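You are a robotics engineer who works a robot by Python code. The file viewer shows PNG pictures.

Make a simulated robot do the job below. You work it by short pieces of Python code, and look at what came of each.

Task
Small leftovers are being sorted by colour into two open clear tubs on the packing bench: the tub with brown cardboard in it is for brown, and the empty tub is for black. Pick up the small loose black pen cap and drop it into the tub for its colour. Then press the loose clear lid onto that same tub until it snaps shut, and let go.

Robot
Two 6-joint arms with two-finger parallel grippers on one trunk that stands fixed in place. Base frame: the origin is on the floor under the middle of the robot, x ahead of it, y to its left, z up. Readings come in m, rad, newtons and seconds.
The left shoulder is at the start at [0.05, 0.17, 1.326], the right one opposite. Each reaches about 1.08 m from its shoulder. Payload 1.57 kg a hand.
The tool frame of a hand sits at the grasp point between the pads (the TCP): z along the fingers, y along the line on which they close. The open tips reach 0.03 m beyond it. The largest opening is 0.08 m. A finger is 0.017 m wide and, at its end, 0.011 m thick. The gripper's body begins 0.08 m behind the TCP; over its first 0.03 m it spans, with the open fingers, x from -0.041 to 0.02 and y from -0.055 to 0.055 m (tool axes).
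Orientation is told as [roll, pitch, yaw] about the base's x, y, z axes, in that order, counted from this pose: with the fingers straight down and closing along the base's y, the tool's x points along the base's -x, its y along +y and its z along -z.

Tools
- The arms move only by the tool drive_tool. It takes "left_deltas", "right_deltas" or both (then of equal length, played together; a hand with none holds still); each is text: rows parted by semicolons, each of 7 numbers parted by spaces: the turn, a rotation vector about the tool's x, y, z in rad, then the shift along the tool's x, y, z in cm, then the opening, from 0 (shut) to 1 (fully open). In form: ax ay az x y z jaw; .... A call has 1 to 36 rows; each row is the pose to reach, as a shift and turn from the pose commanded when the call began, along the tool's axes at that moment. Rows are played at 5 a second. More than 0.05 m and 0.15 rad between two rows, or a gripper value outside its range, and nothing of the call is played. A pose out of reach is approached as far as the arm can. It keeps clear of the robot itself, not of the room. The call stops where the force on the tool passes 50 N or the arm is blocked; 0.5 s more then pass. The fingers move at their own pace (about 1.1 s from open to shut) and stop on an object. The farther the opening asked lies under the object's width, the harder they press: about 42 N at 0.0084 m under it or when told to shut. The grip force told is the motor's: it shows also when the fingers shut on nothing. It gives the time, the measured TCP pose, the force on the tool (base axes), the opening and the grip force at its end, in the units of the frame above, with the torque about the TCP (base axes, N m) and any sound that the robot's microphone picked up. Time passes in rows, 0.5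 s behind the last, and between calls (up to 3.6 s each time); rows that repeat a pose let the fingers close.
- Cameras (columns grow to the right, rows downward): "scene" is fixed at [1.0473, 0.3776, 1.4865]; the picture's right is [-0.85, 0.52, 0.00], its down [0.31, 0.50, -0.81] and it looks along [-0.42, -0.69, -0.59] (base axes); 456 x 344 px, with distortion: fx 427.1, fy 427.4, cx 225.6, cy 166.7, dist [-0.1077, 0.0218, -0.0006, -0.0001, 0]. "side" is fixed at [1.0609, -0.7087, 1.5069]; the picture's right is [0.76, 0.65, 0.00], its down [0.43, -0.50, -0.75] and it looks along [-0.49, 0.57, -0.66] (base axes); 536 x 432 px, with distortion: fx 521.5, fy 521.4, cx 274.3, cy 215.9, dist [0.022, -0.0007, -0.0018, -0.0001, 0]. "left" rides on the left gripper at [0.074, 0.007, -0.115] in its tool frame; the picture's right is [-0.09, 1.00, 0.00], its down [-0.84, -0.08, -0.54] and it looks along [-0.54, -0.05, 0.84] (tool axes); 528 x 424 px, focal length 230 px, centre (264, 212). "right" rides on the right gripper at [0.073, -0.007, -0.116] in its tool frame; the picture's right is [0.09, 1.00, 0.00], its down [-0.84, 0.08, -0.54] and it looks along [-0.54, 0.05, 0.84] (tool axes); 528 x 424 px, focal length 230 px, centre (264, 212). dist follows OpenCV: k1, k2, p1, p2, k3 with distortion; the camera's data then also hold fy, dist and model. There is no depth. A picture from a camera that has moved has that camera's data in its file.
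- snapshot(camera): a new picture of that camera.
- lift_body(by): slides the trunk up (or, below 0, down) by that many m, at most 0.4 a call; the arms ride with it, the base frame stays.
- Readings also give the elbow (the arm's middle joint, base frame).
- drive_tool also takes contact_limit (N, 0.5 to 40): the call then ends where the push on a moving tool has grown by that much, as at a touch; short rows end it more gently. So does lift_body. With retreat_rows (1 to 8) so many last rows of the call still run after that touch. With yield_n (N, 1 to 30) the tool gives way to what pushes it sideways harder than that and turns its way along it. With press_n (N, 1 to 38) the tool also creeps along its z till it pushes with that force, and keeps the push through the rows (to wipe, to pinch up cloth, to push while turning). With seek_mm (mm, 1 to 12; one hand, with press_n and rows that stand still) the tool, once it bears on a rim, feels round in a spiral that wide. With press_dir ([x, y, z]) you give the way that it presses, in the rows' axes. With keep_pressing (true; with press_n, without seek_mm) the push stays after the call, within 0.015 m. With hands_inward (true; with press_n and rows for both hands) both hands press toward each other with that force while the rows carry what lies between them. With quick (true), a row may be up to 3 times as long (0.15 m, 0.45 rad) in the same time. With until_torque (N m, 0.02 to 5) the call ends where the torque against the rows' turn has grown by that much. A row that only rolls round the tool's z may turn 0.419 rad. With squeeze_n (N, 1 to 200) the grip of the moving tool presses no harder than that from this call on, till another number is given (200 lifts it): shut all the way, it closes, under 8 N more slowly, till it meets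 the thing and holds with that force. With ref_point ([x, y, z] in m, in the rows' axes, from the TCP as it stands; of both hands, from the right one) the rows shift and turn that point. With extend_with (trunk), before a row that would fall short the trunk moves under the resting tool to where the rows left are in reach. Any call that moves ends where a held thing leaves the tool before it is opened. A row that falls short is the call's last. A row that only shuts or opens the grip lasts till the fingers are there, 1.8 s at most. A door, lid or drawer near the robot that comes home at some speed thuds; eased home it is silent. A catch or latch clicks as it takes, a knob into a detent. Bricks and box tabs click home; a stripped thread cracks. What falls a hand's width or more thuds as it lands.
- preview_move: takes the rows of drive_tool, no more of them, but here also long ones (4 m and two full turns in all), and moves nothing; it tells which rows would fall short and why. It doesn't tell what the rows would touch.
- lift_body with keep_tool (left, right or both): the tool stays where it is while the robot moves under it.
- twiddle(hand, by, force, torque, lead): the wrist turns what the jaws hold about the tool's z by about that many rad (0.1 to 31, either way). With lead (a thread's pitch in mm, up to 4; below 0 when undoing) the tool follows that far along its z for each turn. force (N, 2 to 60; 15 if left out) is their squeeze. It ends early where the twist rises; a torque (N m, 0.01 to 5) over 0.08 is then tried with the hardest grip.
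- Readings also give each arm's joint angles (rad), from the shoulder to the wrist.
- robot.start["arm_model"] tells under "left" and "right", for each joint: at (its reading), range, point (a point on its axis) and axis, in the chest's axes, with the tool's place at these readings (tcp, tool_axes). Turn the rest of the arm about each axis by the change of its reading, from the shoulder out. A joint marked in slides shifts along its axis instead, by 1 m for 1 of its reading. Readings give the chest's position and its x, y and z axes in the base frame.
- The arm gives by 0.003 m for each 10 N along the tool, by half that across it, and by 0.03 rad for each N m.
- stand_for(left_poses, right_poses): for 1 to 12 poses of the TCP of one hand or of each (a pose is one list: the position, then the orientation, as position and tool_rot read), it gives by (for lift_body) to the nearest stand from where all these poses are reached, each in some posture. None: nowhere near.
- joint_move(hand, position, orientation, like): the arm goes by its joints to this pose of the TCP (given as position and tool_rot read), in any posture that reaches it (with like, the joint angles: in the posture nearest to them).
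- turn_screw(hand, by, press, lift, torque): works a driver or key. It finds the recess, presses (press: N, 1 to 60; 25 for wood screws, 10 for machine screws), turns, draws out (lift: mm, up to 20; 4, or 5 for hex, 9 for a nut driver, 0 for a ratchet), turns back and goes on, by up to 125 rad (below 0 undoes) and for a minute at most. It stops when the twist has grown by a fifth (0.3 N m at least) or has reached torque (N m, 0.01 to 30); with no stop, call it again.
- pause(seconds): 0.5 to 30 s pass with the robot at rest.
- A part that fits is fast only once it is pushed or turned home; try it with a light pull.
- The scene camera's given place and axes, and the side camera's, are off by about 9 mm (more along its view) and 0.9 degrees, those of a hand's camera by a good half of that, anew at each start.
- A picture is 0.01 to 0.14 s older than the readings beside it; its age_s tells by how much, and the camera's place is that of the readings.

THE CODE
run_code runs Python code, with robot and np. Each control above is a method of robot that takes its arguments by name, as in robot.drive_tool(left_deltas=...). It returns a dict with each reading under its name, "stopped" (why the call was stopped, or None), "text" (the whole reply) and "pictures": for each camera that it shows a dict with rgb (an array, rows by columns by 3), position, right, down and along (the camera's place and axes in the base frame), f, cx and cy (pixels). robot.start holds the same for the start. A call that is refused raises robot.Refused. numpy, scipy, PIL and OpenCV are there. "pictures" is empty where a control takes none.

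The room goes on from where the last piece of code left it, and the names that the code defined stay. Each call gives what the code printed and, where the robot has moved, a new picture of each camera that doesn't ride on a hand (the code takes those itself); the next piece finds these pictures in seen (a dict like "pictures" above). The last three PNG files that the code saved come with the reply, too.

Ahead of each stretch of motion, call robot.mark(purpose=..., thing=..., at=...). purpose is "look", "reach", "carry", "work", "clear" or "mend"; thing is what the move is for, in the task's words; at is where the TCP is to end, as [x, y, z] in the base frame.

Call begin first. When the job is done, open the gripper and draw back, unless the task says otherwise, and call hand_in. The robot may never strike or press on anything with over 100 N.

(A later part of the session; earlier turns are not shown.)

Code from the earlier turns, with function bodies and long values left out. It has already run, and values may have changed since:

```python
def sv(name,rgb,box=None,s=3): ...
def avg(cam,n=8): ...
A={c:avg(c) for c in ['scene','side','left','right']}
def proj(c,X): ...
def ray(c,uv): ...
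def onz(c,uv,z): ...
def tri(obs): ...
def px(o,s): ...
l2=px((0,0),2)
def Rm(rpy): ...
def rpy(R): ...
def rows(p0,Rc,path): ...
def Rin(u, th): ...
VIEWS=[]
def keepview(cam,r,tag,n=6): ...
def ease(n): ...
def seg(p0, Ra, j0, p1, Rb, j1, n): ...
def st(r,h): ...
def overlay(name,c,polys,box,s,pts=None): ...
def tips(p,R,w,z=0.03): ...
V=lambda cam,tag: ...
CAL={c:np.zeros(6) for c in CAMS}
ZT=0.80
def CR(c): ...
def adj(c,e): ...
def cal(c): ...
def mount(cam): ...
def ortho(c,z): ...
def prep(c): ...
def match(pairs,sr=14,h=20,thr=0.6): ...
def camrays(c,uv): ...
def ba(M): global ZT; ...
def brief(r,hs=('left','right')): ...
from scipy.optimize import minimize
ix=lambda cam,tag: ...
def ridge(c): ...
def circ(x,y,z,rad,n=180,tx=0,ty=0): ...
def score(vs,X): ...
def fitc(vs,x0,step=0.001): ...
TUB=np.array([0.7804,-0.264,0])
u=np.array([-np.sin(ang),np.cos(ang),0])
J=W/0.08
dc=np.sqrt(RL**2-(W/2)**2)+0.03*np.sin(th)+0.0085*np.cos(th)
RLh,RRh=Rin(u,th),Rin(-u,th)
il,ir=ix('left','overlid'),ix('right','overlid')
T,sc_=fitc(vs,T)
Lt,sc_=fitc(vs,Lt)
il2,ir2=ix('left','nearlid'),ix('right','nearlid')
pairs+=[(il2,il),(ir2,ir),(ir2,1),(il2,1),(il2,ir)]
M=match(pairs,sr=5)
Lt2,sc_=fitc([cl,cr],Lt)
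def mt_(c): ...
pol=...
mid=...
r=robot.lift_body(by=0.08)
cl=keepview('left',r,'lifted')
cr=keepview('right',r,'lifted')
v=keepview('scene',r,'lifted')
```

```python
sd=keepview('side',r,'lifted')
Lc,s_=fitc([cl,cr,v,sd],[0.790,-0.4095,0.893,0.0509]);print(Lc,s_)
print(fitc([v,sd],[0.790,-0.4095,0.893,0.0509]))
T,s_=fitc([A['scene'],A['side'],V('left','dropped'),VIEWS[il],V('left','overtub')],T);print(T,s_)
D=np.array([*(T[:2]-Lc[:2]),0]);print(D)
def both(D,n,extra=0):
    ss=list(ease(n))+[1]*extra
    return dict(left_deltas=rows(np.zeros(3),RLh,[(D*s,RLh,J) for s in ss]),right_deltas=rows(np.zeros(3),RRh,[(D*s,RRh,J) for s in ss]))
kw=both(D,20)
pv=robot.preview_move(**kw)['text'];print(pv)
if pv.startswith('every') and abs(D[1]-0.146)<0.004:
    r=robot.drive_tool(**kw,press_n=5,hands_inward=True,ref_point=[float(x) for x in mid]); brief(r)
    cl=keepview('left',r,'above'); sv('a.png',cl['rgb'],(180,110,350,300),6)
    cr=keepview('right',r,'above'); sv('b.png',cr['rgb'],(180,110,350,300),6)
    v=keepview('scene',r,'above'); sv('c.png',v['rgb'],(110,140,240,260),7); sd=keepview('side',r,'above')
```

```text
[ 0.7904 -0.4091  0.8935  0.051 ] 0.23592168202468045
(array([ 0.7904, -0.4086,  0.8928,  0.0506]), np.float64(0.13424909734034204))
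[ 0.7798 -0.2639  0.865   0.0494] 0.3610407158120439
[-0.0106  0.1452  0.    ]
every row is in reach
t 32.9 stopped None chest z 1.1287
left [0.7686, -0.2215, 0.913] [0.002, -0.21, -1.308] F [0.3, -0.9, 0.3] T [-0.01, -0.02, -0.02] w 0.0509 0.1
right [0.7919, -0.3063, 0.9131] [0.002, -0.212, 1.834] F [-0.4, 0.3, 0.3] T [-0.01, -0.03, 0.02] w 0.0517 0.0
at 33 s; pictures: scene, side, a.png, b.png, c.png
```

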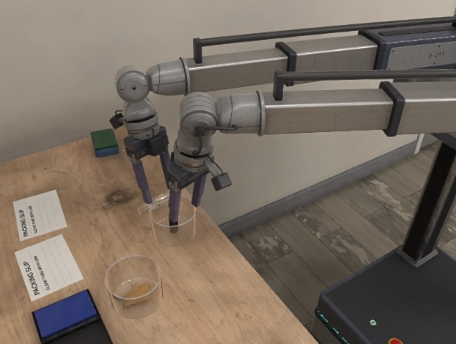

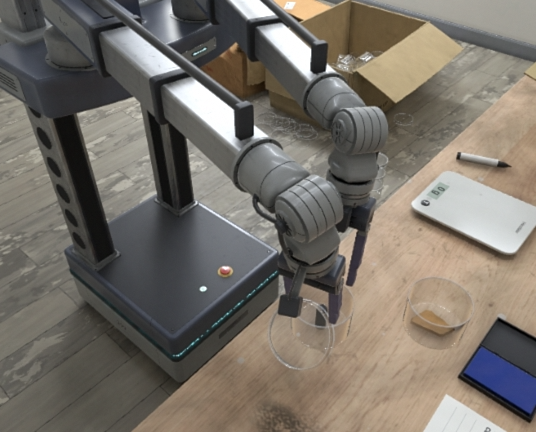

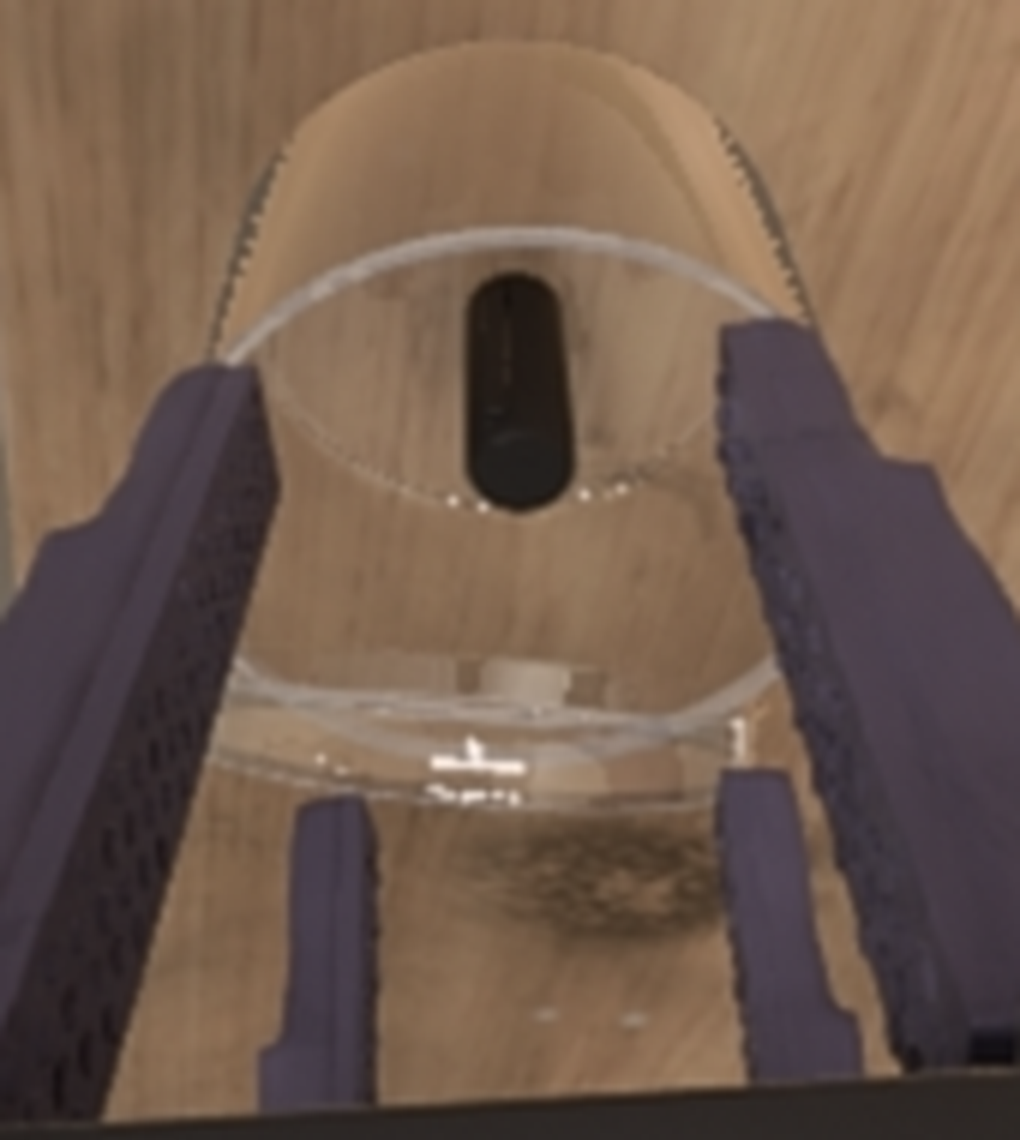

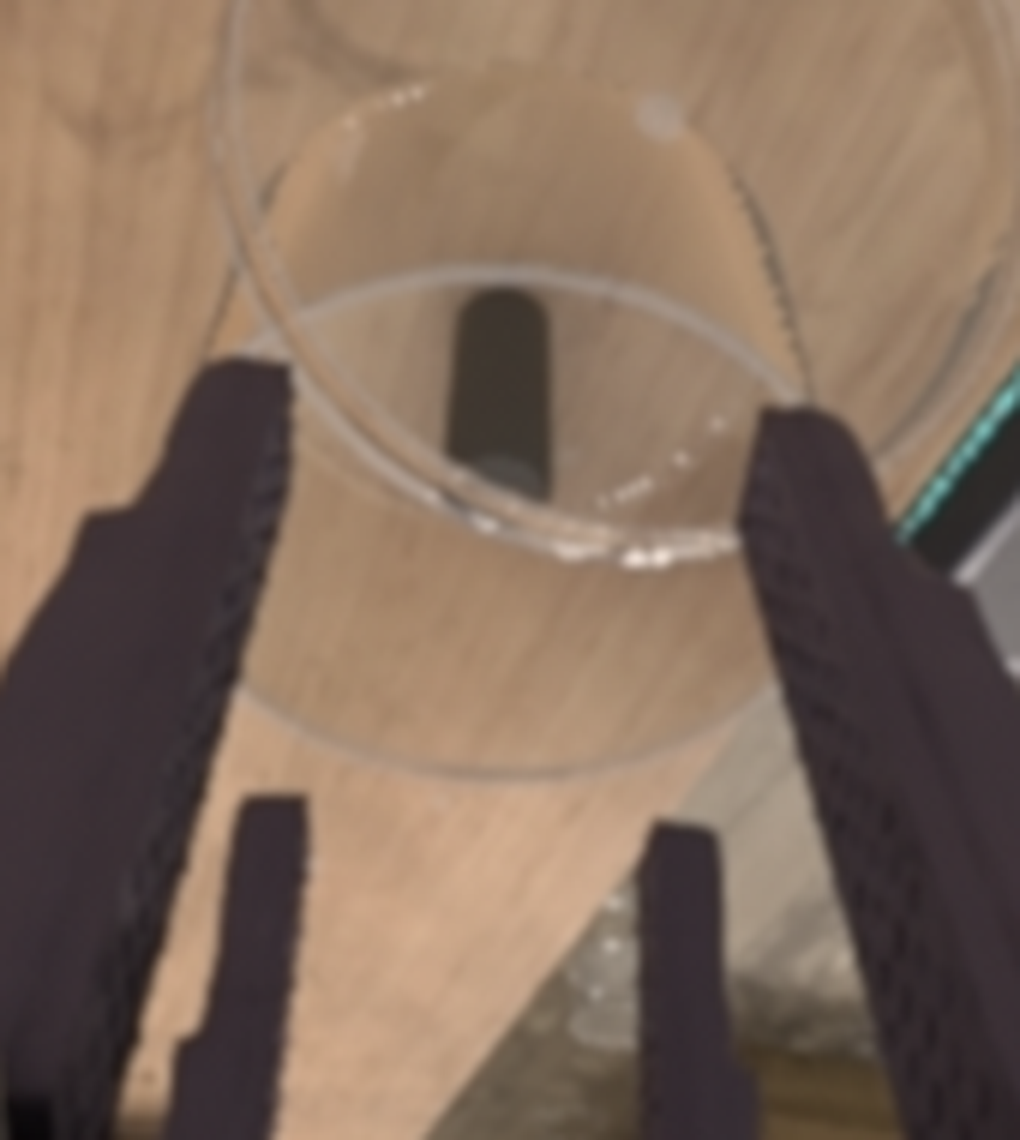

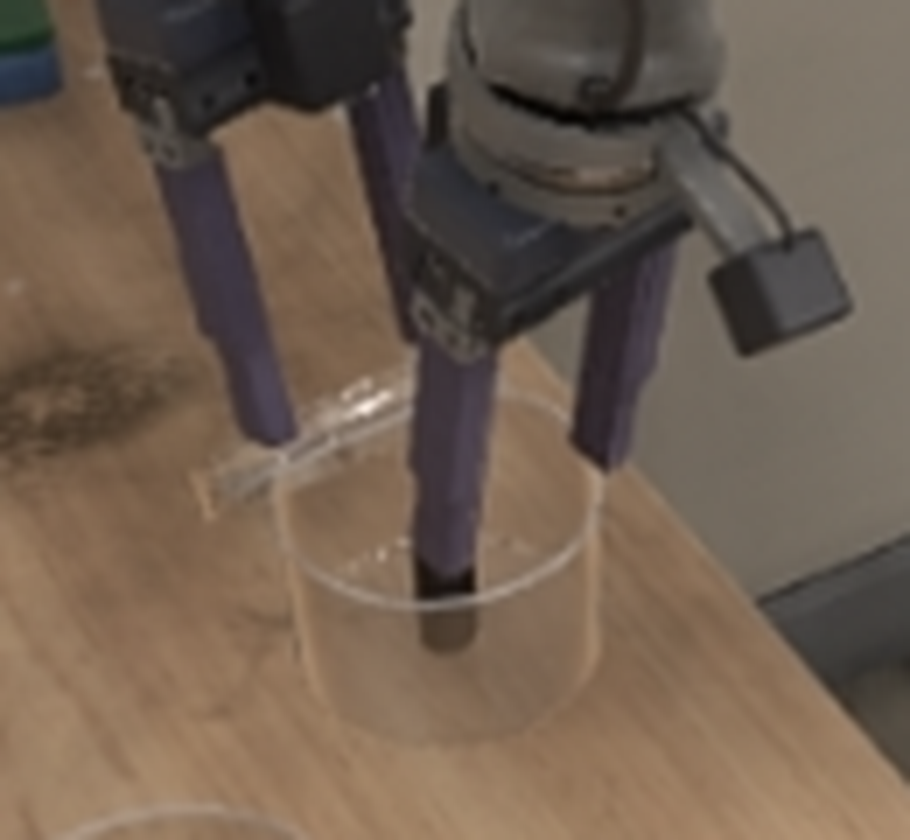

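```python
print(r['text'])
cl=keepview('left',r,'fell');cr=keepview('right',r,'fell');v=keepview('scene',r,'fell');sd=keepview('side',r,'fell')
sv('a.png',cr['rgb'],(160,40,400,280),5); sv('b.png',sd['rgb'],(250,260,380,390),8); sv('c.png',cl['rgb'],(200,200,330,270),9)
```

```text
time_s: 32.9
left_position: [0.7686, -0.2215, 0.913]
left_tool_rot: [0.002, -0.21, -1.308]
left_wrist_force: [0.3, -0.9, 0.3]
left_ft_torque: [-0.01, -0.02, -0.02]
left_grip_width: 0.0509
left_grasp_force: 0.1
left_joint angles: [-0.457, 0.0, 0.185, 0.201, 0.157, -1.431, -0.86]
left_elbow: [0.6647, -0.1338, 1.1266]
right_position: [0.7919, -0.3063, 0.9131]
right_tool_rot: [0.002, -0.212, 1.834]
right_wrist_force: [-0.4, 0.3, 0.3]
right_ft_torque: [-0.01, -0.03, 0.02]
right_grip_width: 0.0517
right_grasp_force: 0.0
right_joint angles: [0.234, 0.0, 0.187, 0.187, 0.185, -1.67, -2.058]
right_elbow: [0.7036, -0.3263, 1.1281]
left joints allow a turn about the tool's z of: [2.094, -3.84]
right joints allow a turn about the tool's z of: [5.061, -0.873]
trunk travel left (down, up): [-0.635, 0.335]
chest position: [0.0007, -0.0011, 1.1287]
chest axes: [[1.0, 0.0, -0.0009], [0.0, 1.0, 0.0007], [0.0009, -0.0007, 1.0]]
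at 33 s; pictures: a.png, b.png, c.png
```

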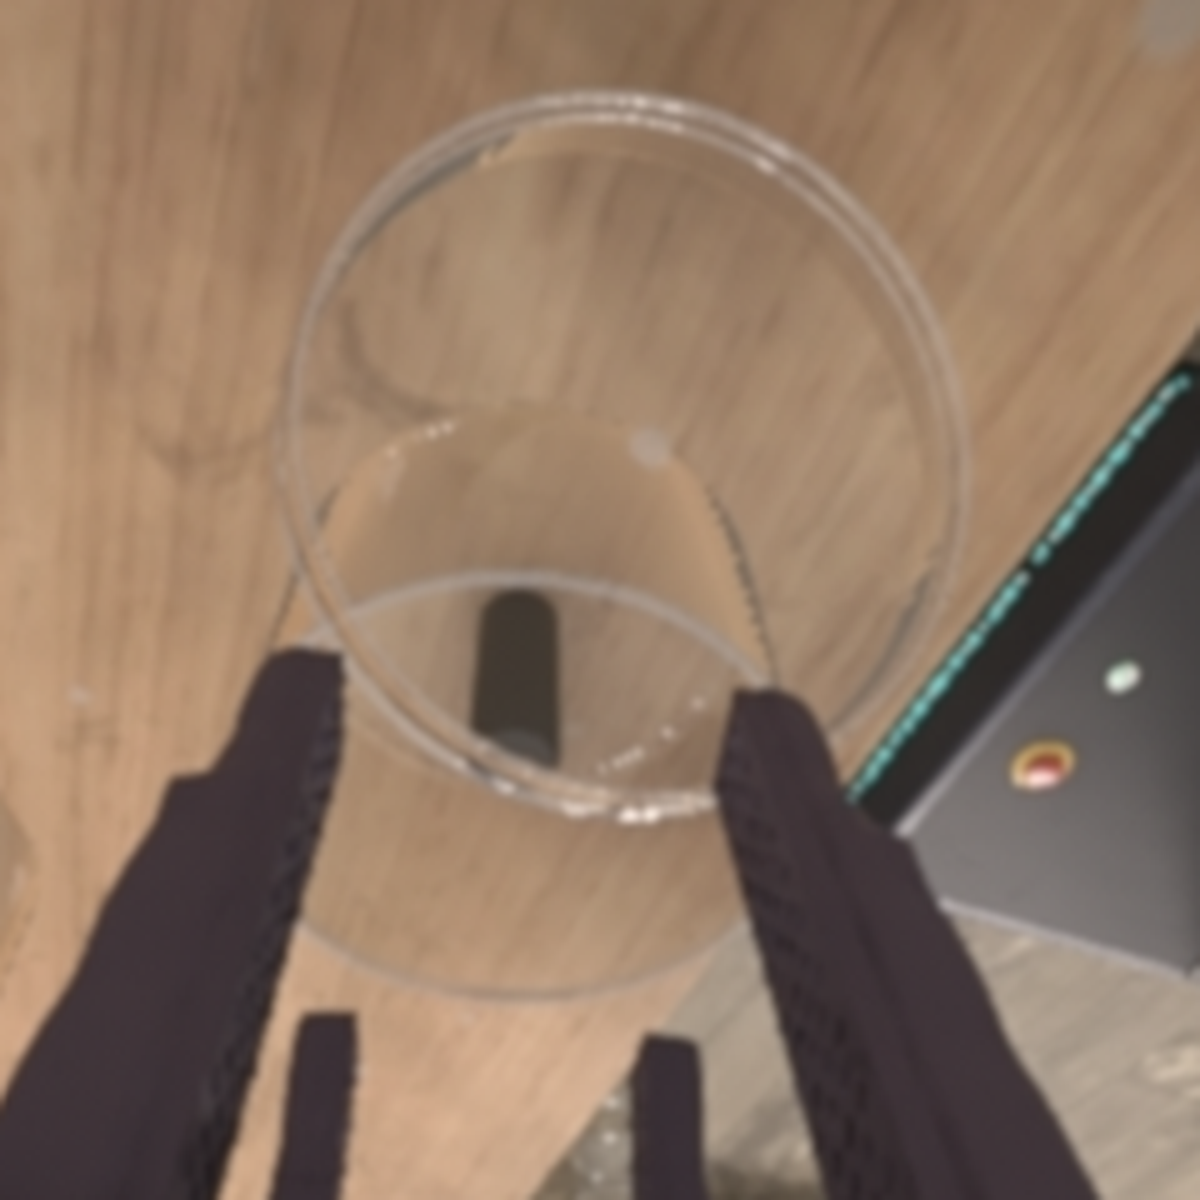

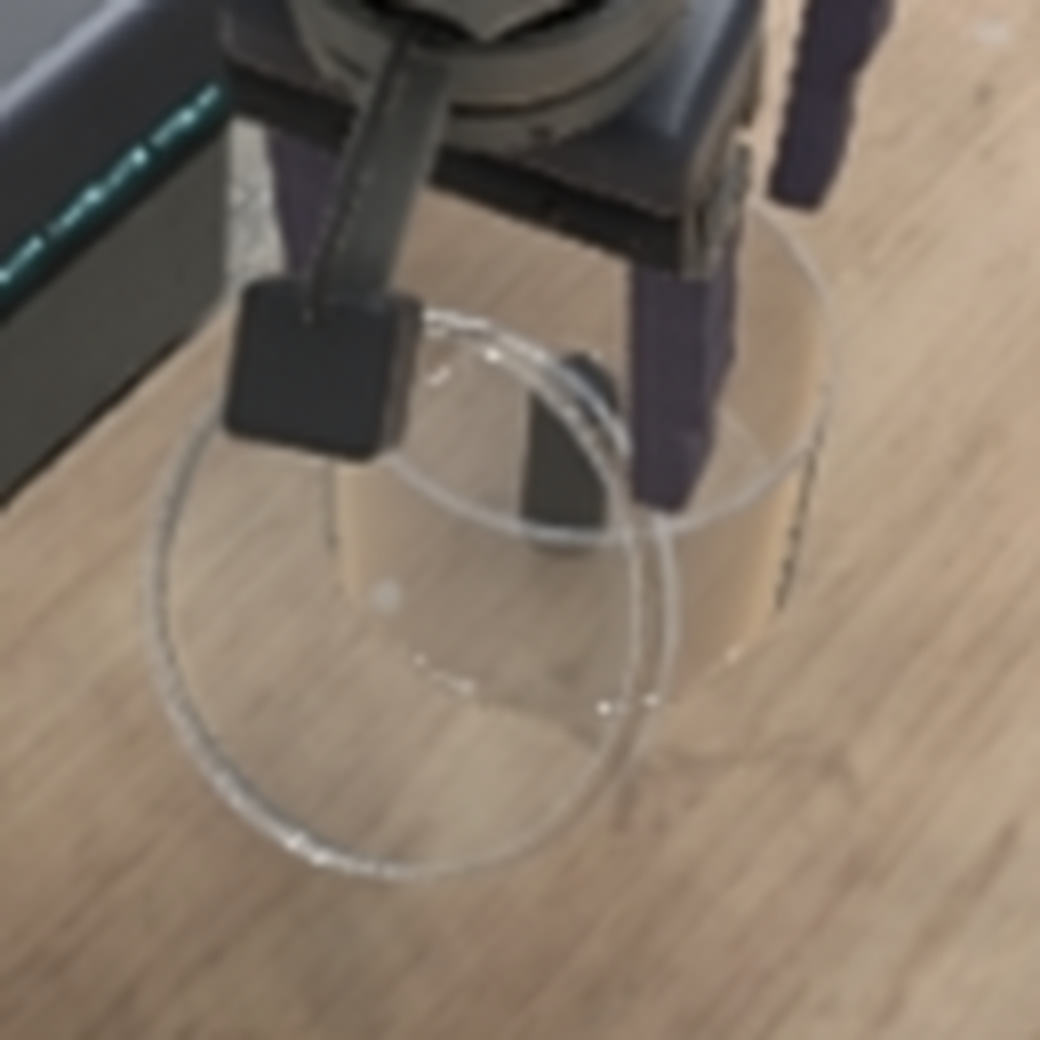

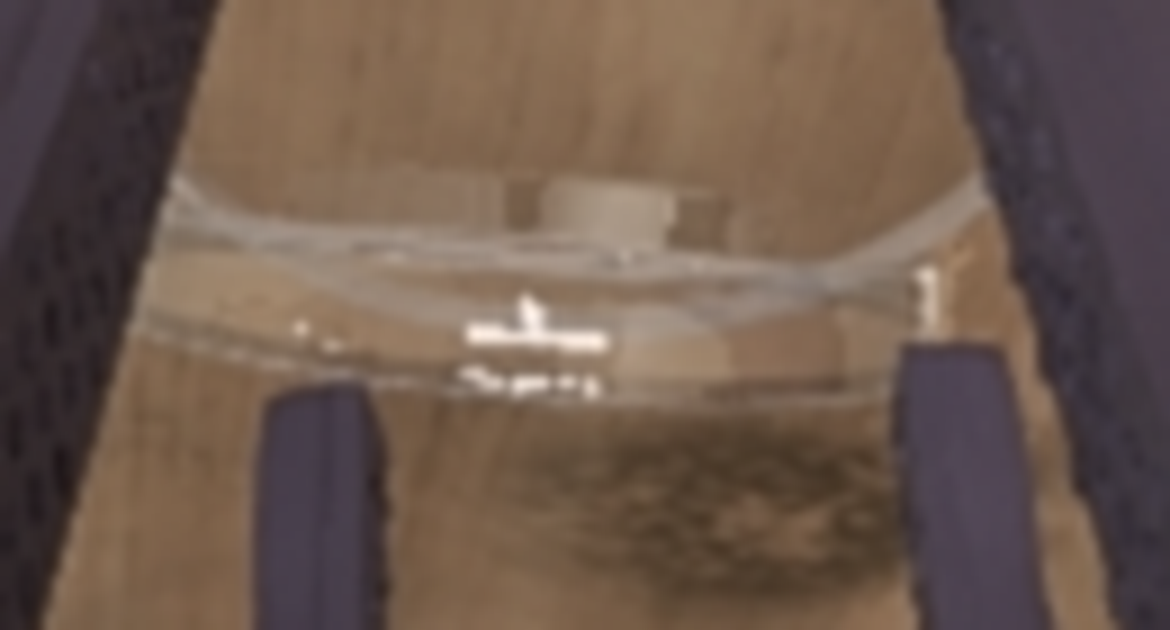

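```python
nub=tri([(cal(cr),px((160,40),5)(651,445)),(cal(sd),px((250,260),8)(385,596))]);print(nub)
def nrm(tilt,az): return np.array([np.sin(tilt)*np.cos(az),np.sin(tilt)*np.sin(az),np.cos(tilt)])
def circ3(c,n,rad,N=180):
    e1=np.cross(n,[1,0,0]);e1/=np.linalg.norm(e1);e2=np.cross(n,e1);a=np.linspace(0,2*np.pi,N,endpoint=False)
    return c+rad*(np.outer(np.cos(a),e1)+np.outer(np.sin(a),e2))
def fit3(vs,c0,n0,rad=0.0509,step=0.001):
    def un(x):
        n=np.array([x[3]/0.05,x[4]/0.05,0]); n[2]=np.sqrt(max(1-n@n,0)); return x[:3],n
    x0=np.r_[c0,n0[:2]*0.05]
    s=minimize(lambda x:-score(vs,circ3(*un(x),rad)),x0,method='Nelder-Mead',options=dict(initial_simplex=np.vstack([x0,x0+step*np.eye(5)]),xatol=1e-5,fatol=1e-6)); return (*un(s.x),-s.fun)
res=[fit3([cr,sd,cl],nub[0]+0.0015*nrm(t,a),nrm(t,a)) for t in np.radians([38,42,46]) for a in np.radians([-105,-95,-85])]
res.sort(key=lambda x:-x[2])
for x in res[:4]: print(x,np.degrees(np.arccos(x[1][2])),np.degrees(np.arctan2(x[1][1],x[1][0])))
c3,n3,_=res[0]
T2,s_=fitc([cl,cr,v,sd],T);print(T2,T)
bot=circ3(c3-0.014*n3,n3,0.0517); top=circ3(c3,n3,0.0509)
print('low',bot[bot[:,2].argmin()],'high bottom',bot[bot[:,2].argmax()],'high top',top[top[:,2].argmax()])
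pol=[(top[::3],(255,0,0)),(bot[::3],(0,0,255)),(circ(*T2,n=60),(0,255,0))]
overlay('a.png',cal(cr),pol,(160,40,400,280),5);overlay('b.png',cal(sd),pol,(250,260,380,390),8);overlay('c.png',cal(cl),pol,(200,200,330,270),9);
```

```text
(array([ 0.7807, -0.3253,  0.8417]), [array([-0.4,  0.2]), array([-0.3,  0. ])])
(array([ 0.7818, -0.3243,  0.842 ]), array([ 0.0178, -0.6643,  0.7472]), np.float64(0.15827120159491997)) 41.64814399177576 -88.46834466663687
(array([ 0.7818, -0.3243,  0.842 ]), array([ 0.0178, -0.6643,  0.7473]), np.float64(0.15827080182158254)) 41.64666783212982 -88.46217770109678
(array([ 0.7818, -0.3243,  0.842 ]), array([ 0.0177, -0.6643,  0.7472]), np.float64(0.15826966398994435)) 41.65034846829933 -88.47090807678313
(array([ 0.7818, -0.3243,  0.842 ]), array([ 0.0198, -0.6641,  0.7474]), np.float64(0.15826416625594864)) 41.635755706925195 -88.29355373742476
[ 0.7789 -0.263   0.8643  0.0496] [ 0.7798 -0.2639  0.865   0.0494]
low [ 0.7834 -0.3536  0.7972] high bottom [ 0.7798 -0.2764  0.8659] high top [ 0.78   -0.2863  0.8758]
at 33 s; pictures: a.png, b.png, c.png
```

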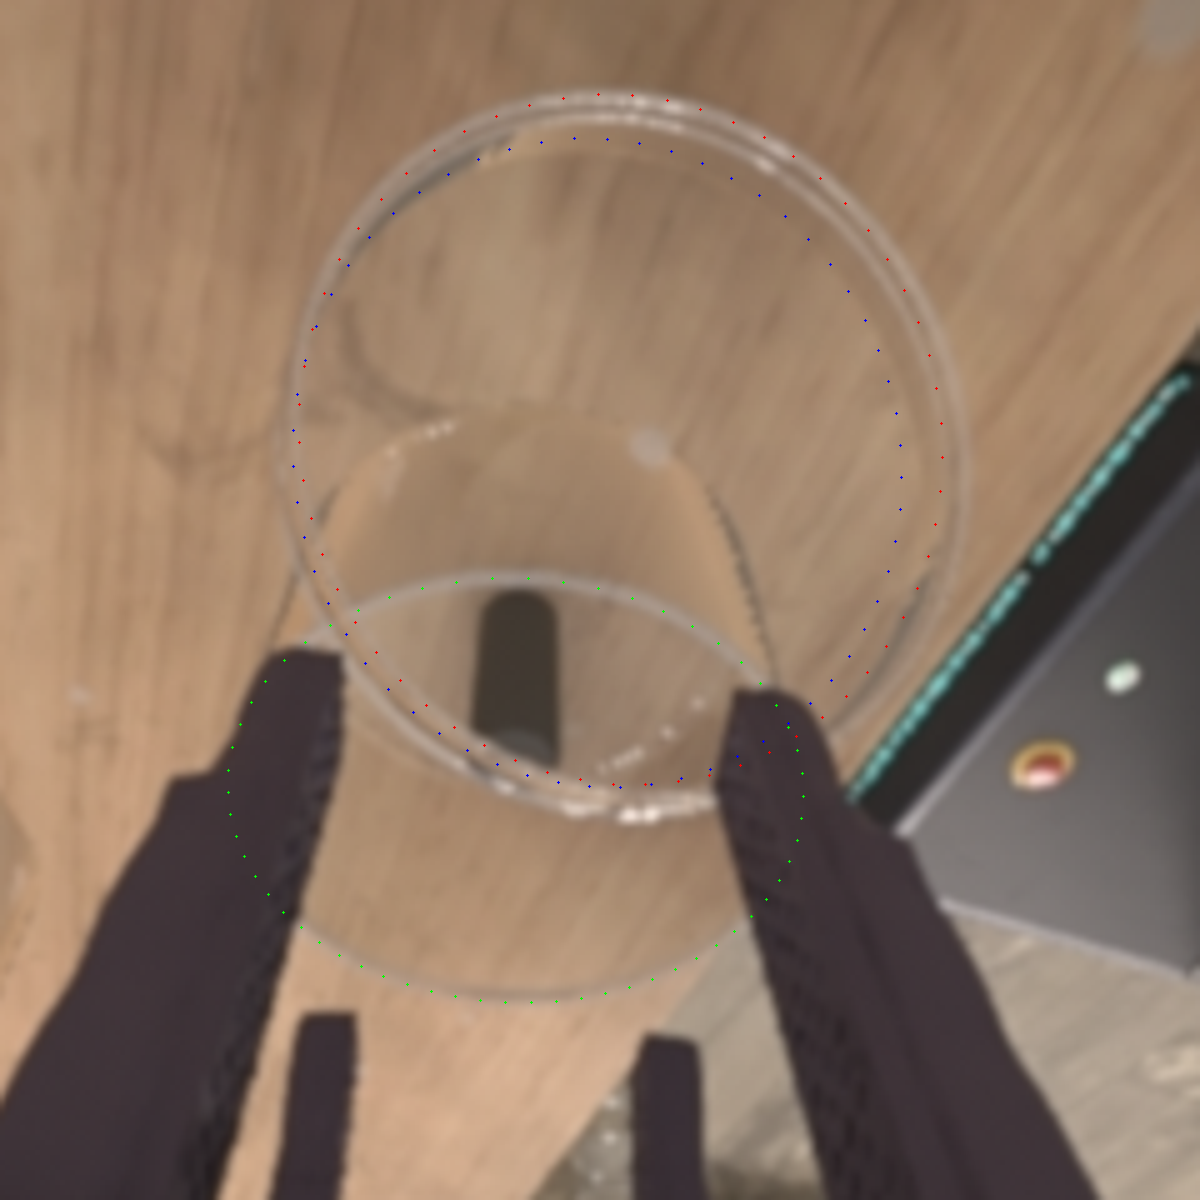

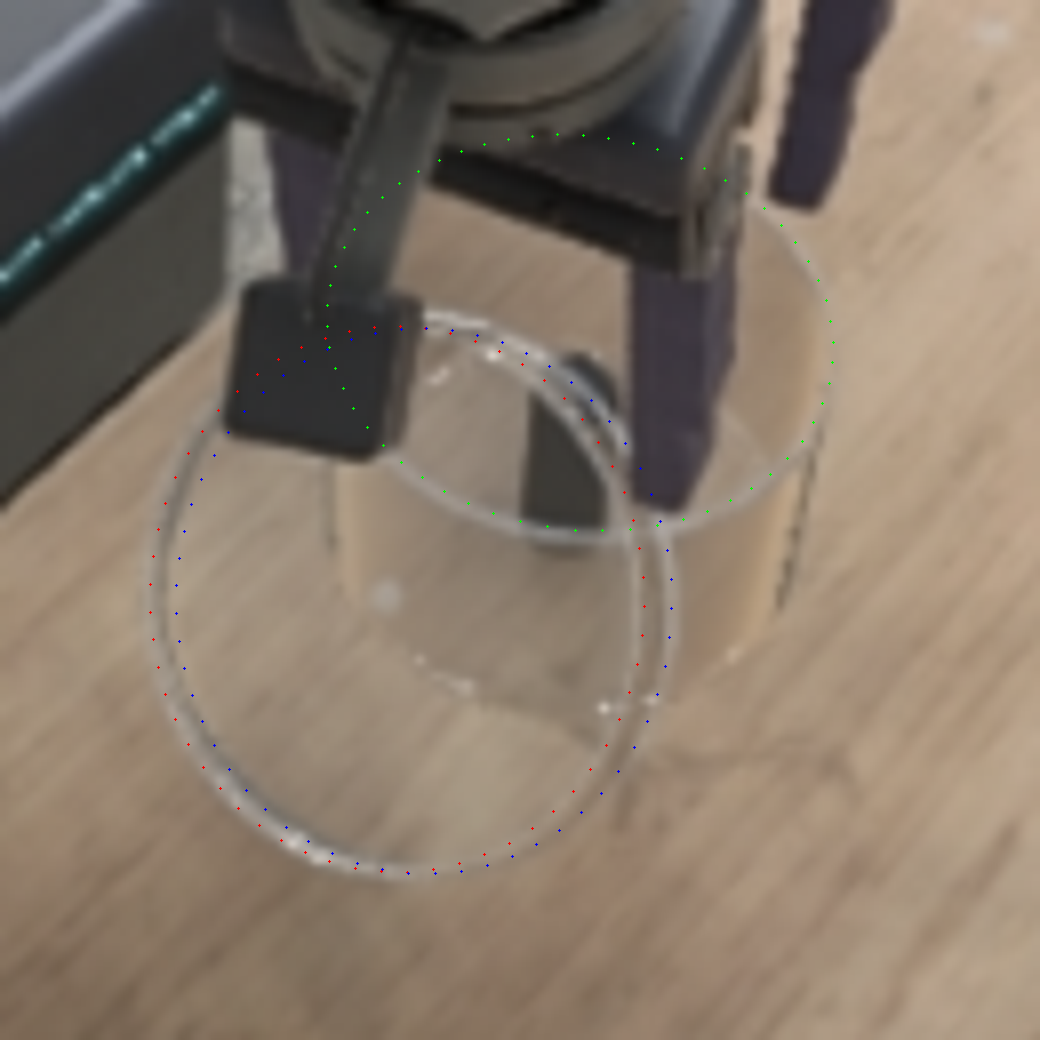

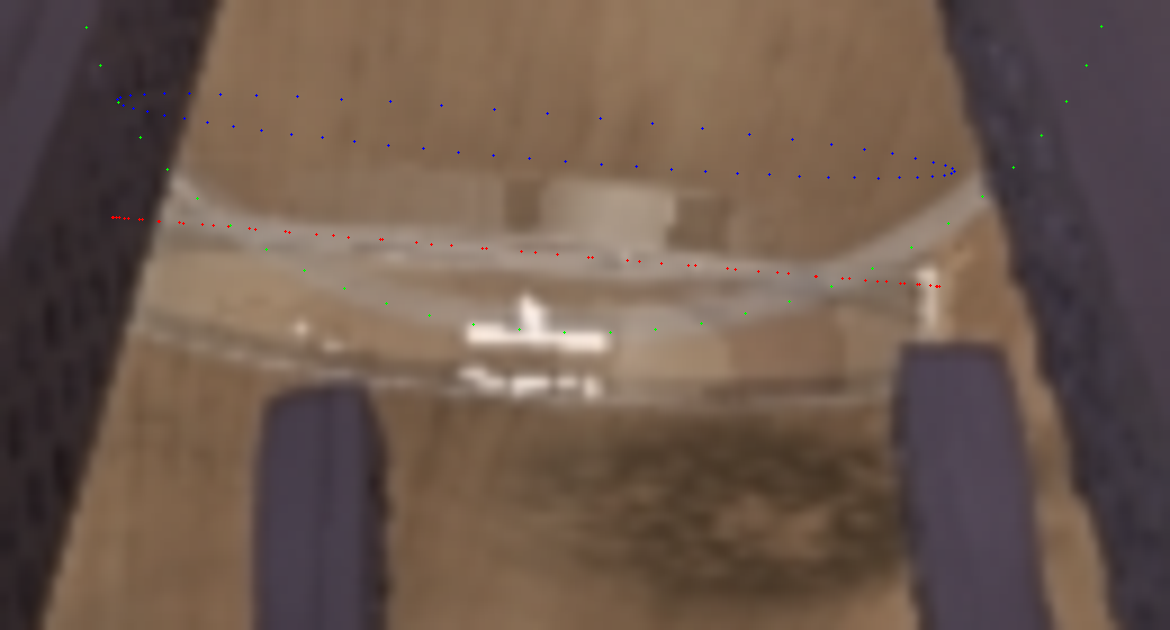

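```python
def fit2(vs,c0,n0,H=0.0135,step=0.001):
    def un(x):
        n=np.array([x[3]/0.05,x[4]/0.05,0]); n[2]=np.sqrt(max(1-n@n,0)); return x[:3],n
    def f(x):
        c,n=un(x); return -score(vs,circ3(c,n,0.0509))-0.6*score(vs,circ3(c-H*n,n,0.0515))
    x0=np.r_[c0,n0[:2]*0.05]
    s=minimize(f,x0,method='Nelder-Mead',options=dict(initial_simplex=np.vstack([x0,x0+step*np.eye(5)]),xatol=1e-5,fatol=1e-6)); return (*un(s.x),-s.fun)
res=[fit2([cr,sd,cl],c3+d*nrm(t,a)+[dx,0,0],nrm(t,a)) for t in np.radians([41,45,49]) for a in np.radians([-93,-87]) for d in(0.010,0.013) for dx in(-0.002,0.002)]
res.sort(key=lambda x:-x[2])
for x in res[:4]: print(x,np.degrees(np.arccos(x[1][2])),np.degrees(np.arctan2(x[1][1],x[1][0])))
c4,n4,_=res[0]
bot=circ3(c4-0.0135*n4,n4,0.0515); top=circ3(c4,n4,0.0509)
print('low',bot[bot[:,2].argmin()],'high bottom',bot[bot[:,2].argmax()],'high top',top[top[:,2].argmax()])
for d in(0,0.003,0.006,0.0105,0.0135): print(d,(proj(cal(cr),c4-d*n4)+0.5-[160,40])*5,(proj(cal(sd),c4-d*n4)+0.5-[250,260])*8,(proj(cal(cl),c4-d*n4)+0.5-[200,200])*9)
pol=[(top[::3],(255,0,0)),(bot[::3],(0,0,255)),(circ(*T2,n=60),(0,255,0))]
overlay('a.png',cal(cr),pol,(160,40,400,280),5);overlay('b.png',cal(sd),pol,(250,260,380,390),8);overlay('c.png',cal(cl),pol,(200,200,330,270),9);
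```

```text
(array([ 0.7826, -0.3285,  0.8495]), array([ 0.0369, -0.7432,  0.668 ]), np.float64(0.18500035961349037)) 48.08720558611053 -87.1612184896944
(array([ 0.7826, -0.3285,  0.8495]), array([ 0.0368, -0.7433,  0.668 ]), np.float64(0.1849995830517765)) 48.08851726136074 -87.1639263000017
(array([ 0.7826, -0.3285,  0.8495]), array([ 0.0362, -0.7435,  0.6678]), np.float64(0.18498545226788005)) 48.101676752332615 -87.21235413731351
(array([ 0.7826, -0.3285,  0.8494]), array([ 0.0362, -0.7441,  0.6671]), np.float64(0.18492518364772484)) 48.15918375993838 -87.21532174693932
low [ 0.7839 -0.3528  0.8021] high bottom [ 0.7803 -0.2841  0.8788] high top [ 0.7808 -0.2946  0.8873]
0 [[649.4613 446.193 ]] [[381.7052 587.7167]] [[528.4058 319.7955]]
0.003 [[642.9776 453.808 ]] [[388.2178 586.3961]] [[530.3075 295.797 ]]
0.006 [[636.714  461.1645]] [[394.6872 585.0844]] [[532.2111 271.7736]]
0.0105 [[627.7075 471.7425]] [[404.3109 583.1331]] [[535.0703 235.6915]]
0.0135 [[621.9476 478.5075]] [[410.6738 581.8431]] [[536.9789 211.6055]]
at 33 s; pictures: a.png, b.png, c.png
```

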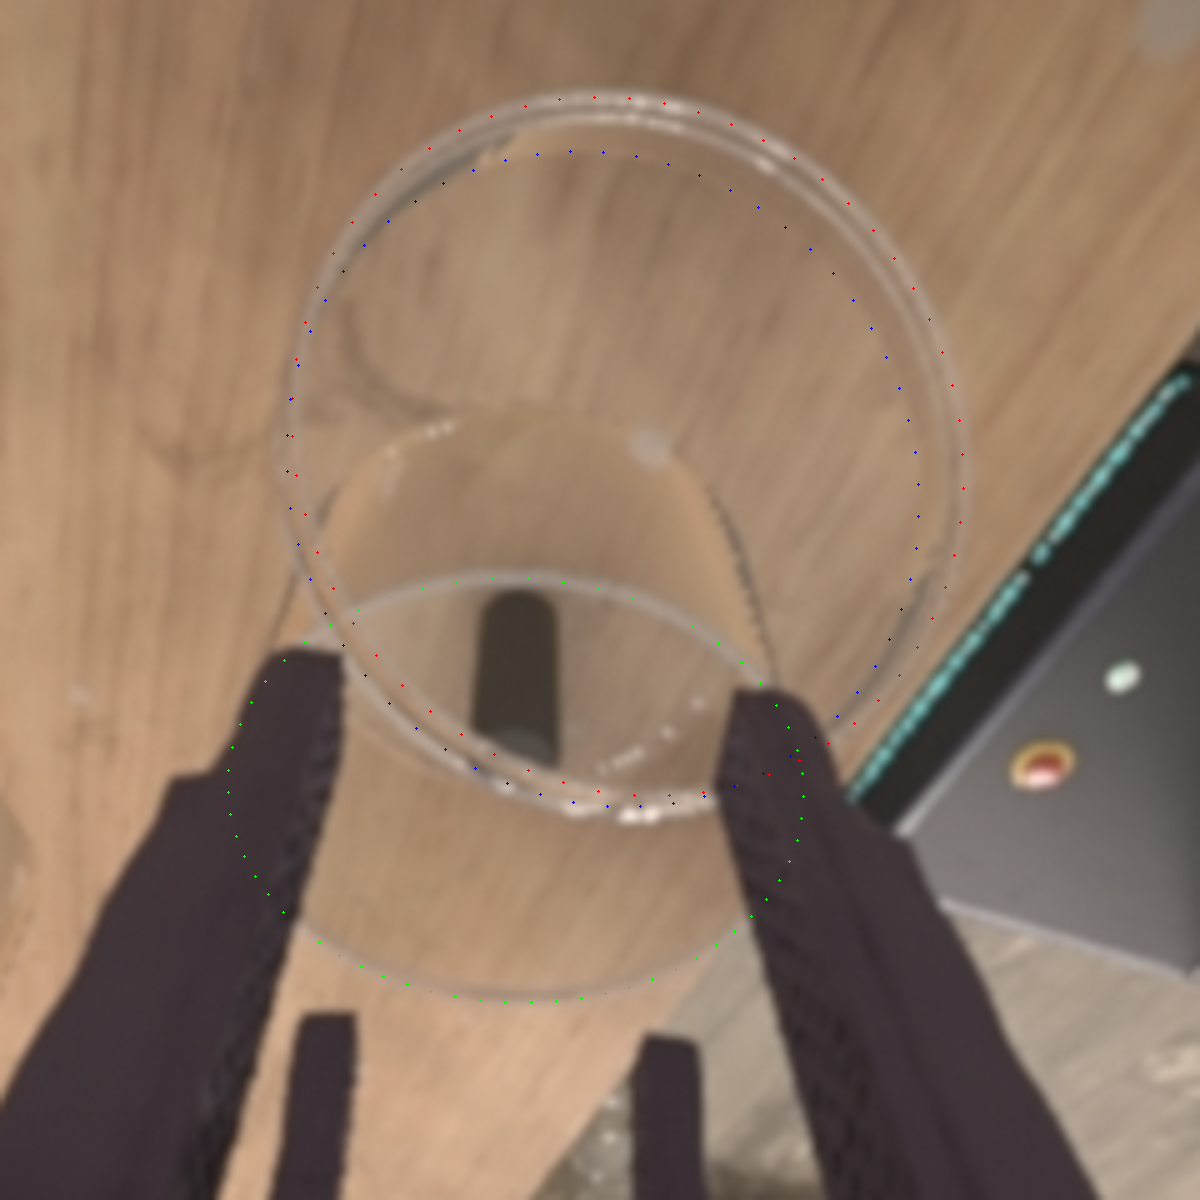

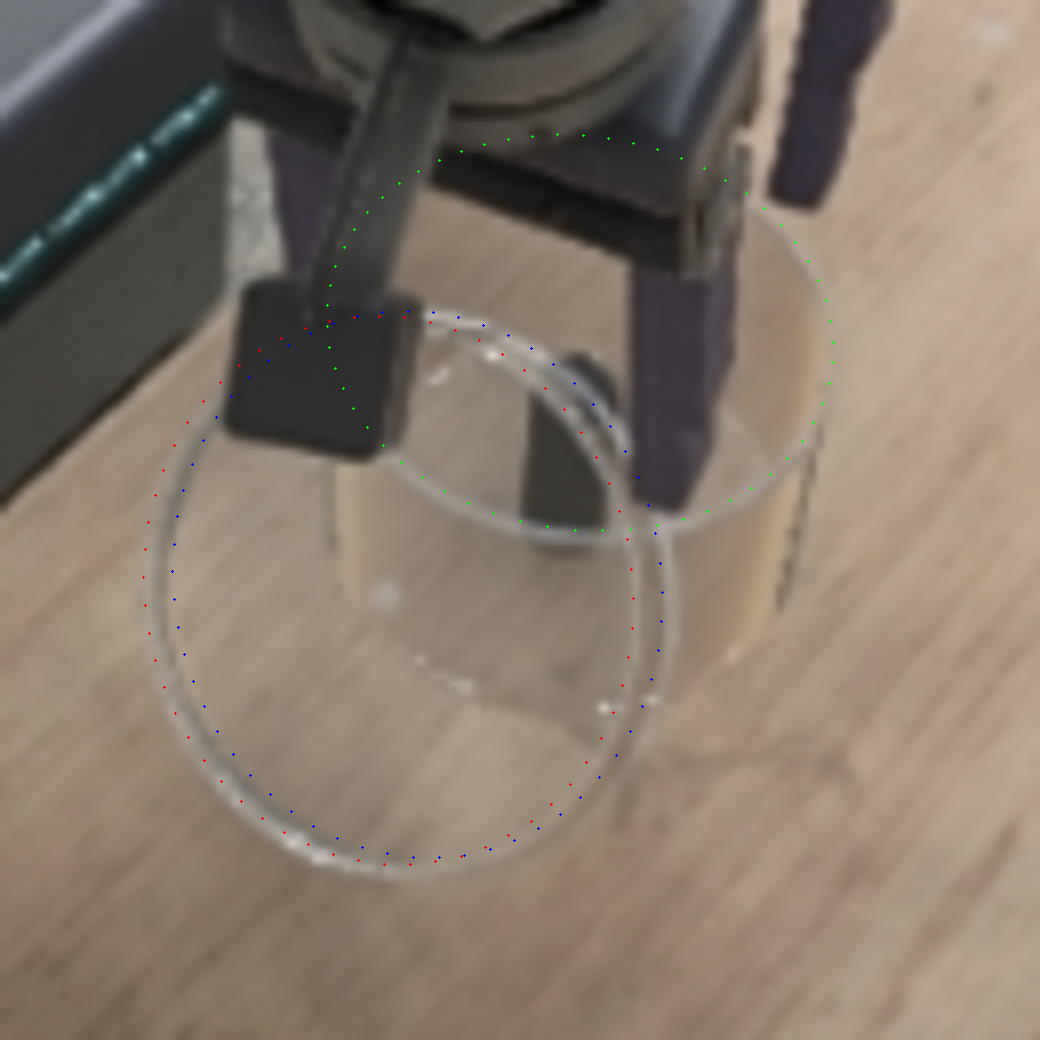

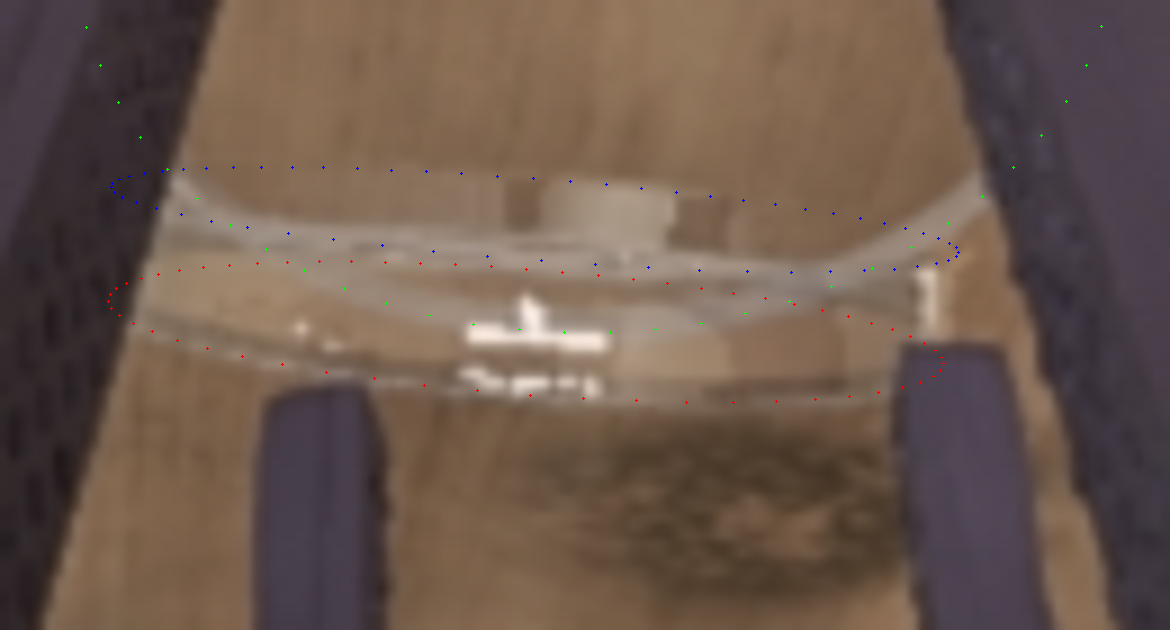

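```python
il3,ir3=ix('left','fell'),ix('right','fell')
ob=[(0.78,-0.264,0.053,0.066),(0.918,-0.145,0.052,0.066),(0.782,-0.33,0.055,0.06)]
for k in(il3,ir3): VIEWS[k]['objs']=ob
pairs+=[(il3,4),(il3,7),(il3,1),(il3,ix('left','dropped')),(ir3,ir),(ir3,1),(ir3,4)]
M=match(pairs,sr=5); f=ba(M); print(ZT,VIEWS[il3].get('e'),VIEWS[ir3].get('e'))
def unp(x):
    n=nrm(x[2]/0.05,x[3]/0.05); t=x[2]/0.05
    return np.array([x[0],x[1],ZT+0.001+0.0515*np.sin(t)+0.0135*np.cos(t)]),n
def ff(x):
    c,n=unp(x); return -score([cr,sd,cl,v],circ3(c,n,0.0509))-0.8*score([cr,sd,cl,v],circ3(c-0.0135*n,n,0.0515))
res=[]
for t in(44,46,48):
  for y in(-0.329,-0.332,-0.335):
    x0=np.array([0.7826,y,np.radians(t)*.05,np.radians(-88)*.05])
    s=minimize(ff,x0,method='Nelder-Mead',options=dict(initial_simplex=np.vstack([x0,x0+0.001*np.eye(4)]),xatol=1e-5,fatol=1e-6)); res.append((*unp(s.x),-s.fun))
res.sort(key=lambda x:-x[2])
for x in res[:5]: print(x,np.degrees(np.arccos(x[1][2])),np.degrees(np.arctan2(x[1][1],x[1][0])))
c4,n4,_=res[0]
T2,s_=fitc([cl,cr,v,sd],T);print(T2,T)
bot=circ3(c4-0.0135*n4,n4,0.0515); top=circ3(c4,n4,0.0509)
print('low',bot[bot[:,2].argmin()],'high bottom',bot[bot[:,2].argmax()],'high top',top[top[:,2].argmax()])
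pol=[(top[::3],(255,0,0)),(bot[::3],(0,0,255)),(circ(*T2,n=60),(0,255,0))]
overlay('a.png',cal(cr),pol,(160,40,400,280),5);overlay('b.png',cal(v),pol,(125,175,205,250),12);overlay('c.png',cal(cl),pol,(200,200,330,270),9);
c=cal(V('left','dropped'));print([onz(c,l2(*p),ZT) for p in[(334,5),(343,250),(352,500)]])
c=cal(V('left','nearcap'));print([onz(c,l2(*p),ZT) for p in[(0,233),(466,0)]])
```

```text
0.798891824251199 [ 0.0003  0.0001  0.0006 -0.0005  0.0007 -0.0007] [-0.0004 -0.0003 -0.0005  0.0004 -0.0001 -0.0004]
(array([ 0.7837, -0.3288,  0.8474]), array([ 0.0845, -0.743 ,  0.6639]), np.float64(0.23629757030626286)) 48.39931496819863 -83.50884848403491
(array([ 0.7837, -0.3288,  0.8474]), array([ 0.0845, -0.743 ,  0.6639]), np.float64(0.23629716012253527)) 48.399877037618076 -83.51033961516583
(array([ 0.7832, -0.3277,  0.8463]), array([ 0.0648, -0.7156,  0.6955]), np.float64(0.22398392492719246)) 45.93603697978572 -84.82896197248463
(array([ 0.7832, -0.3277,  0.8463]), array([ 0.0649, -0.7156,  0.6955]), np.float64(0.22398360675624754)) 45.93677259468642 -84.82190913091262
(array([ 0.7848, -0.3322,  0.8463]), array([ 0.1013, -0.7129,  0.6939]), np.float64(0.15770389184772257)) 46.06161018173932 -81.91597254543011
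[ 0.7792 -0.2634  0.8642  0.0496] [ 0.7798 -0.2639  0.865   0.0494]
low [ 0.7861 -0.3528  0.7999] high bottom [ 0.7789 -0.2848  0.8769] high top [ 0.7801 -0.2952  0.8854]
[array([ 0.6887, -0.1714,  0.7989]), array([ 0.6885, -0.2641,  0.7989]), array([ 0.6881, -0.4314,  0.7989])]
[array([ 0.6885, -0.2943,  0.7989]), array([ 0.6883, -0.0638,  0.7989])]
at 33 s; pictures: a.png, b.png, c.png
```

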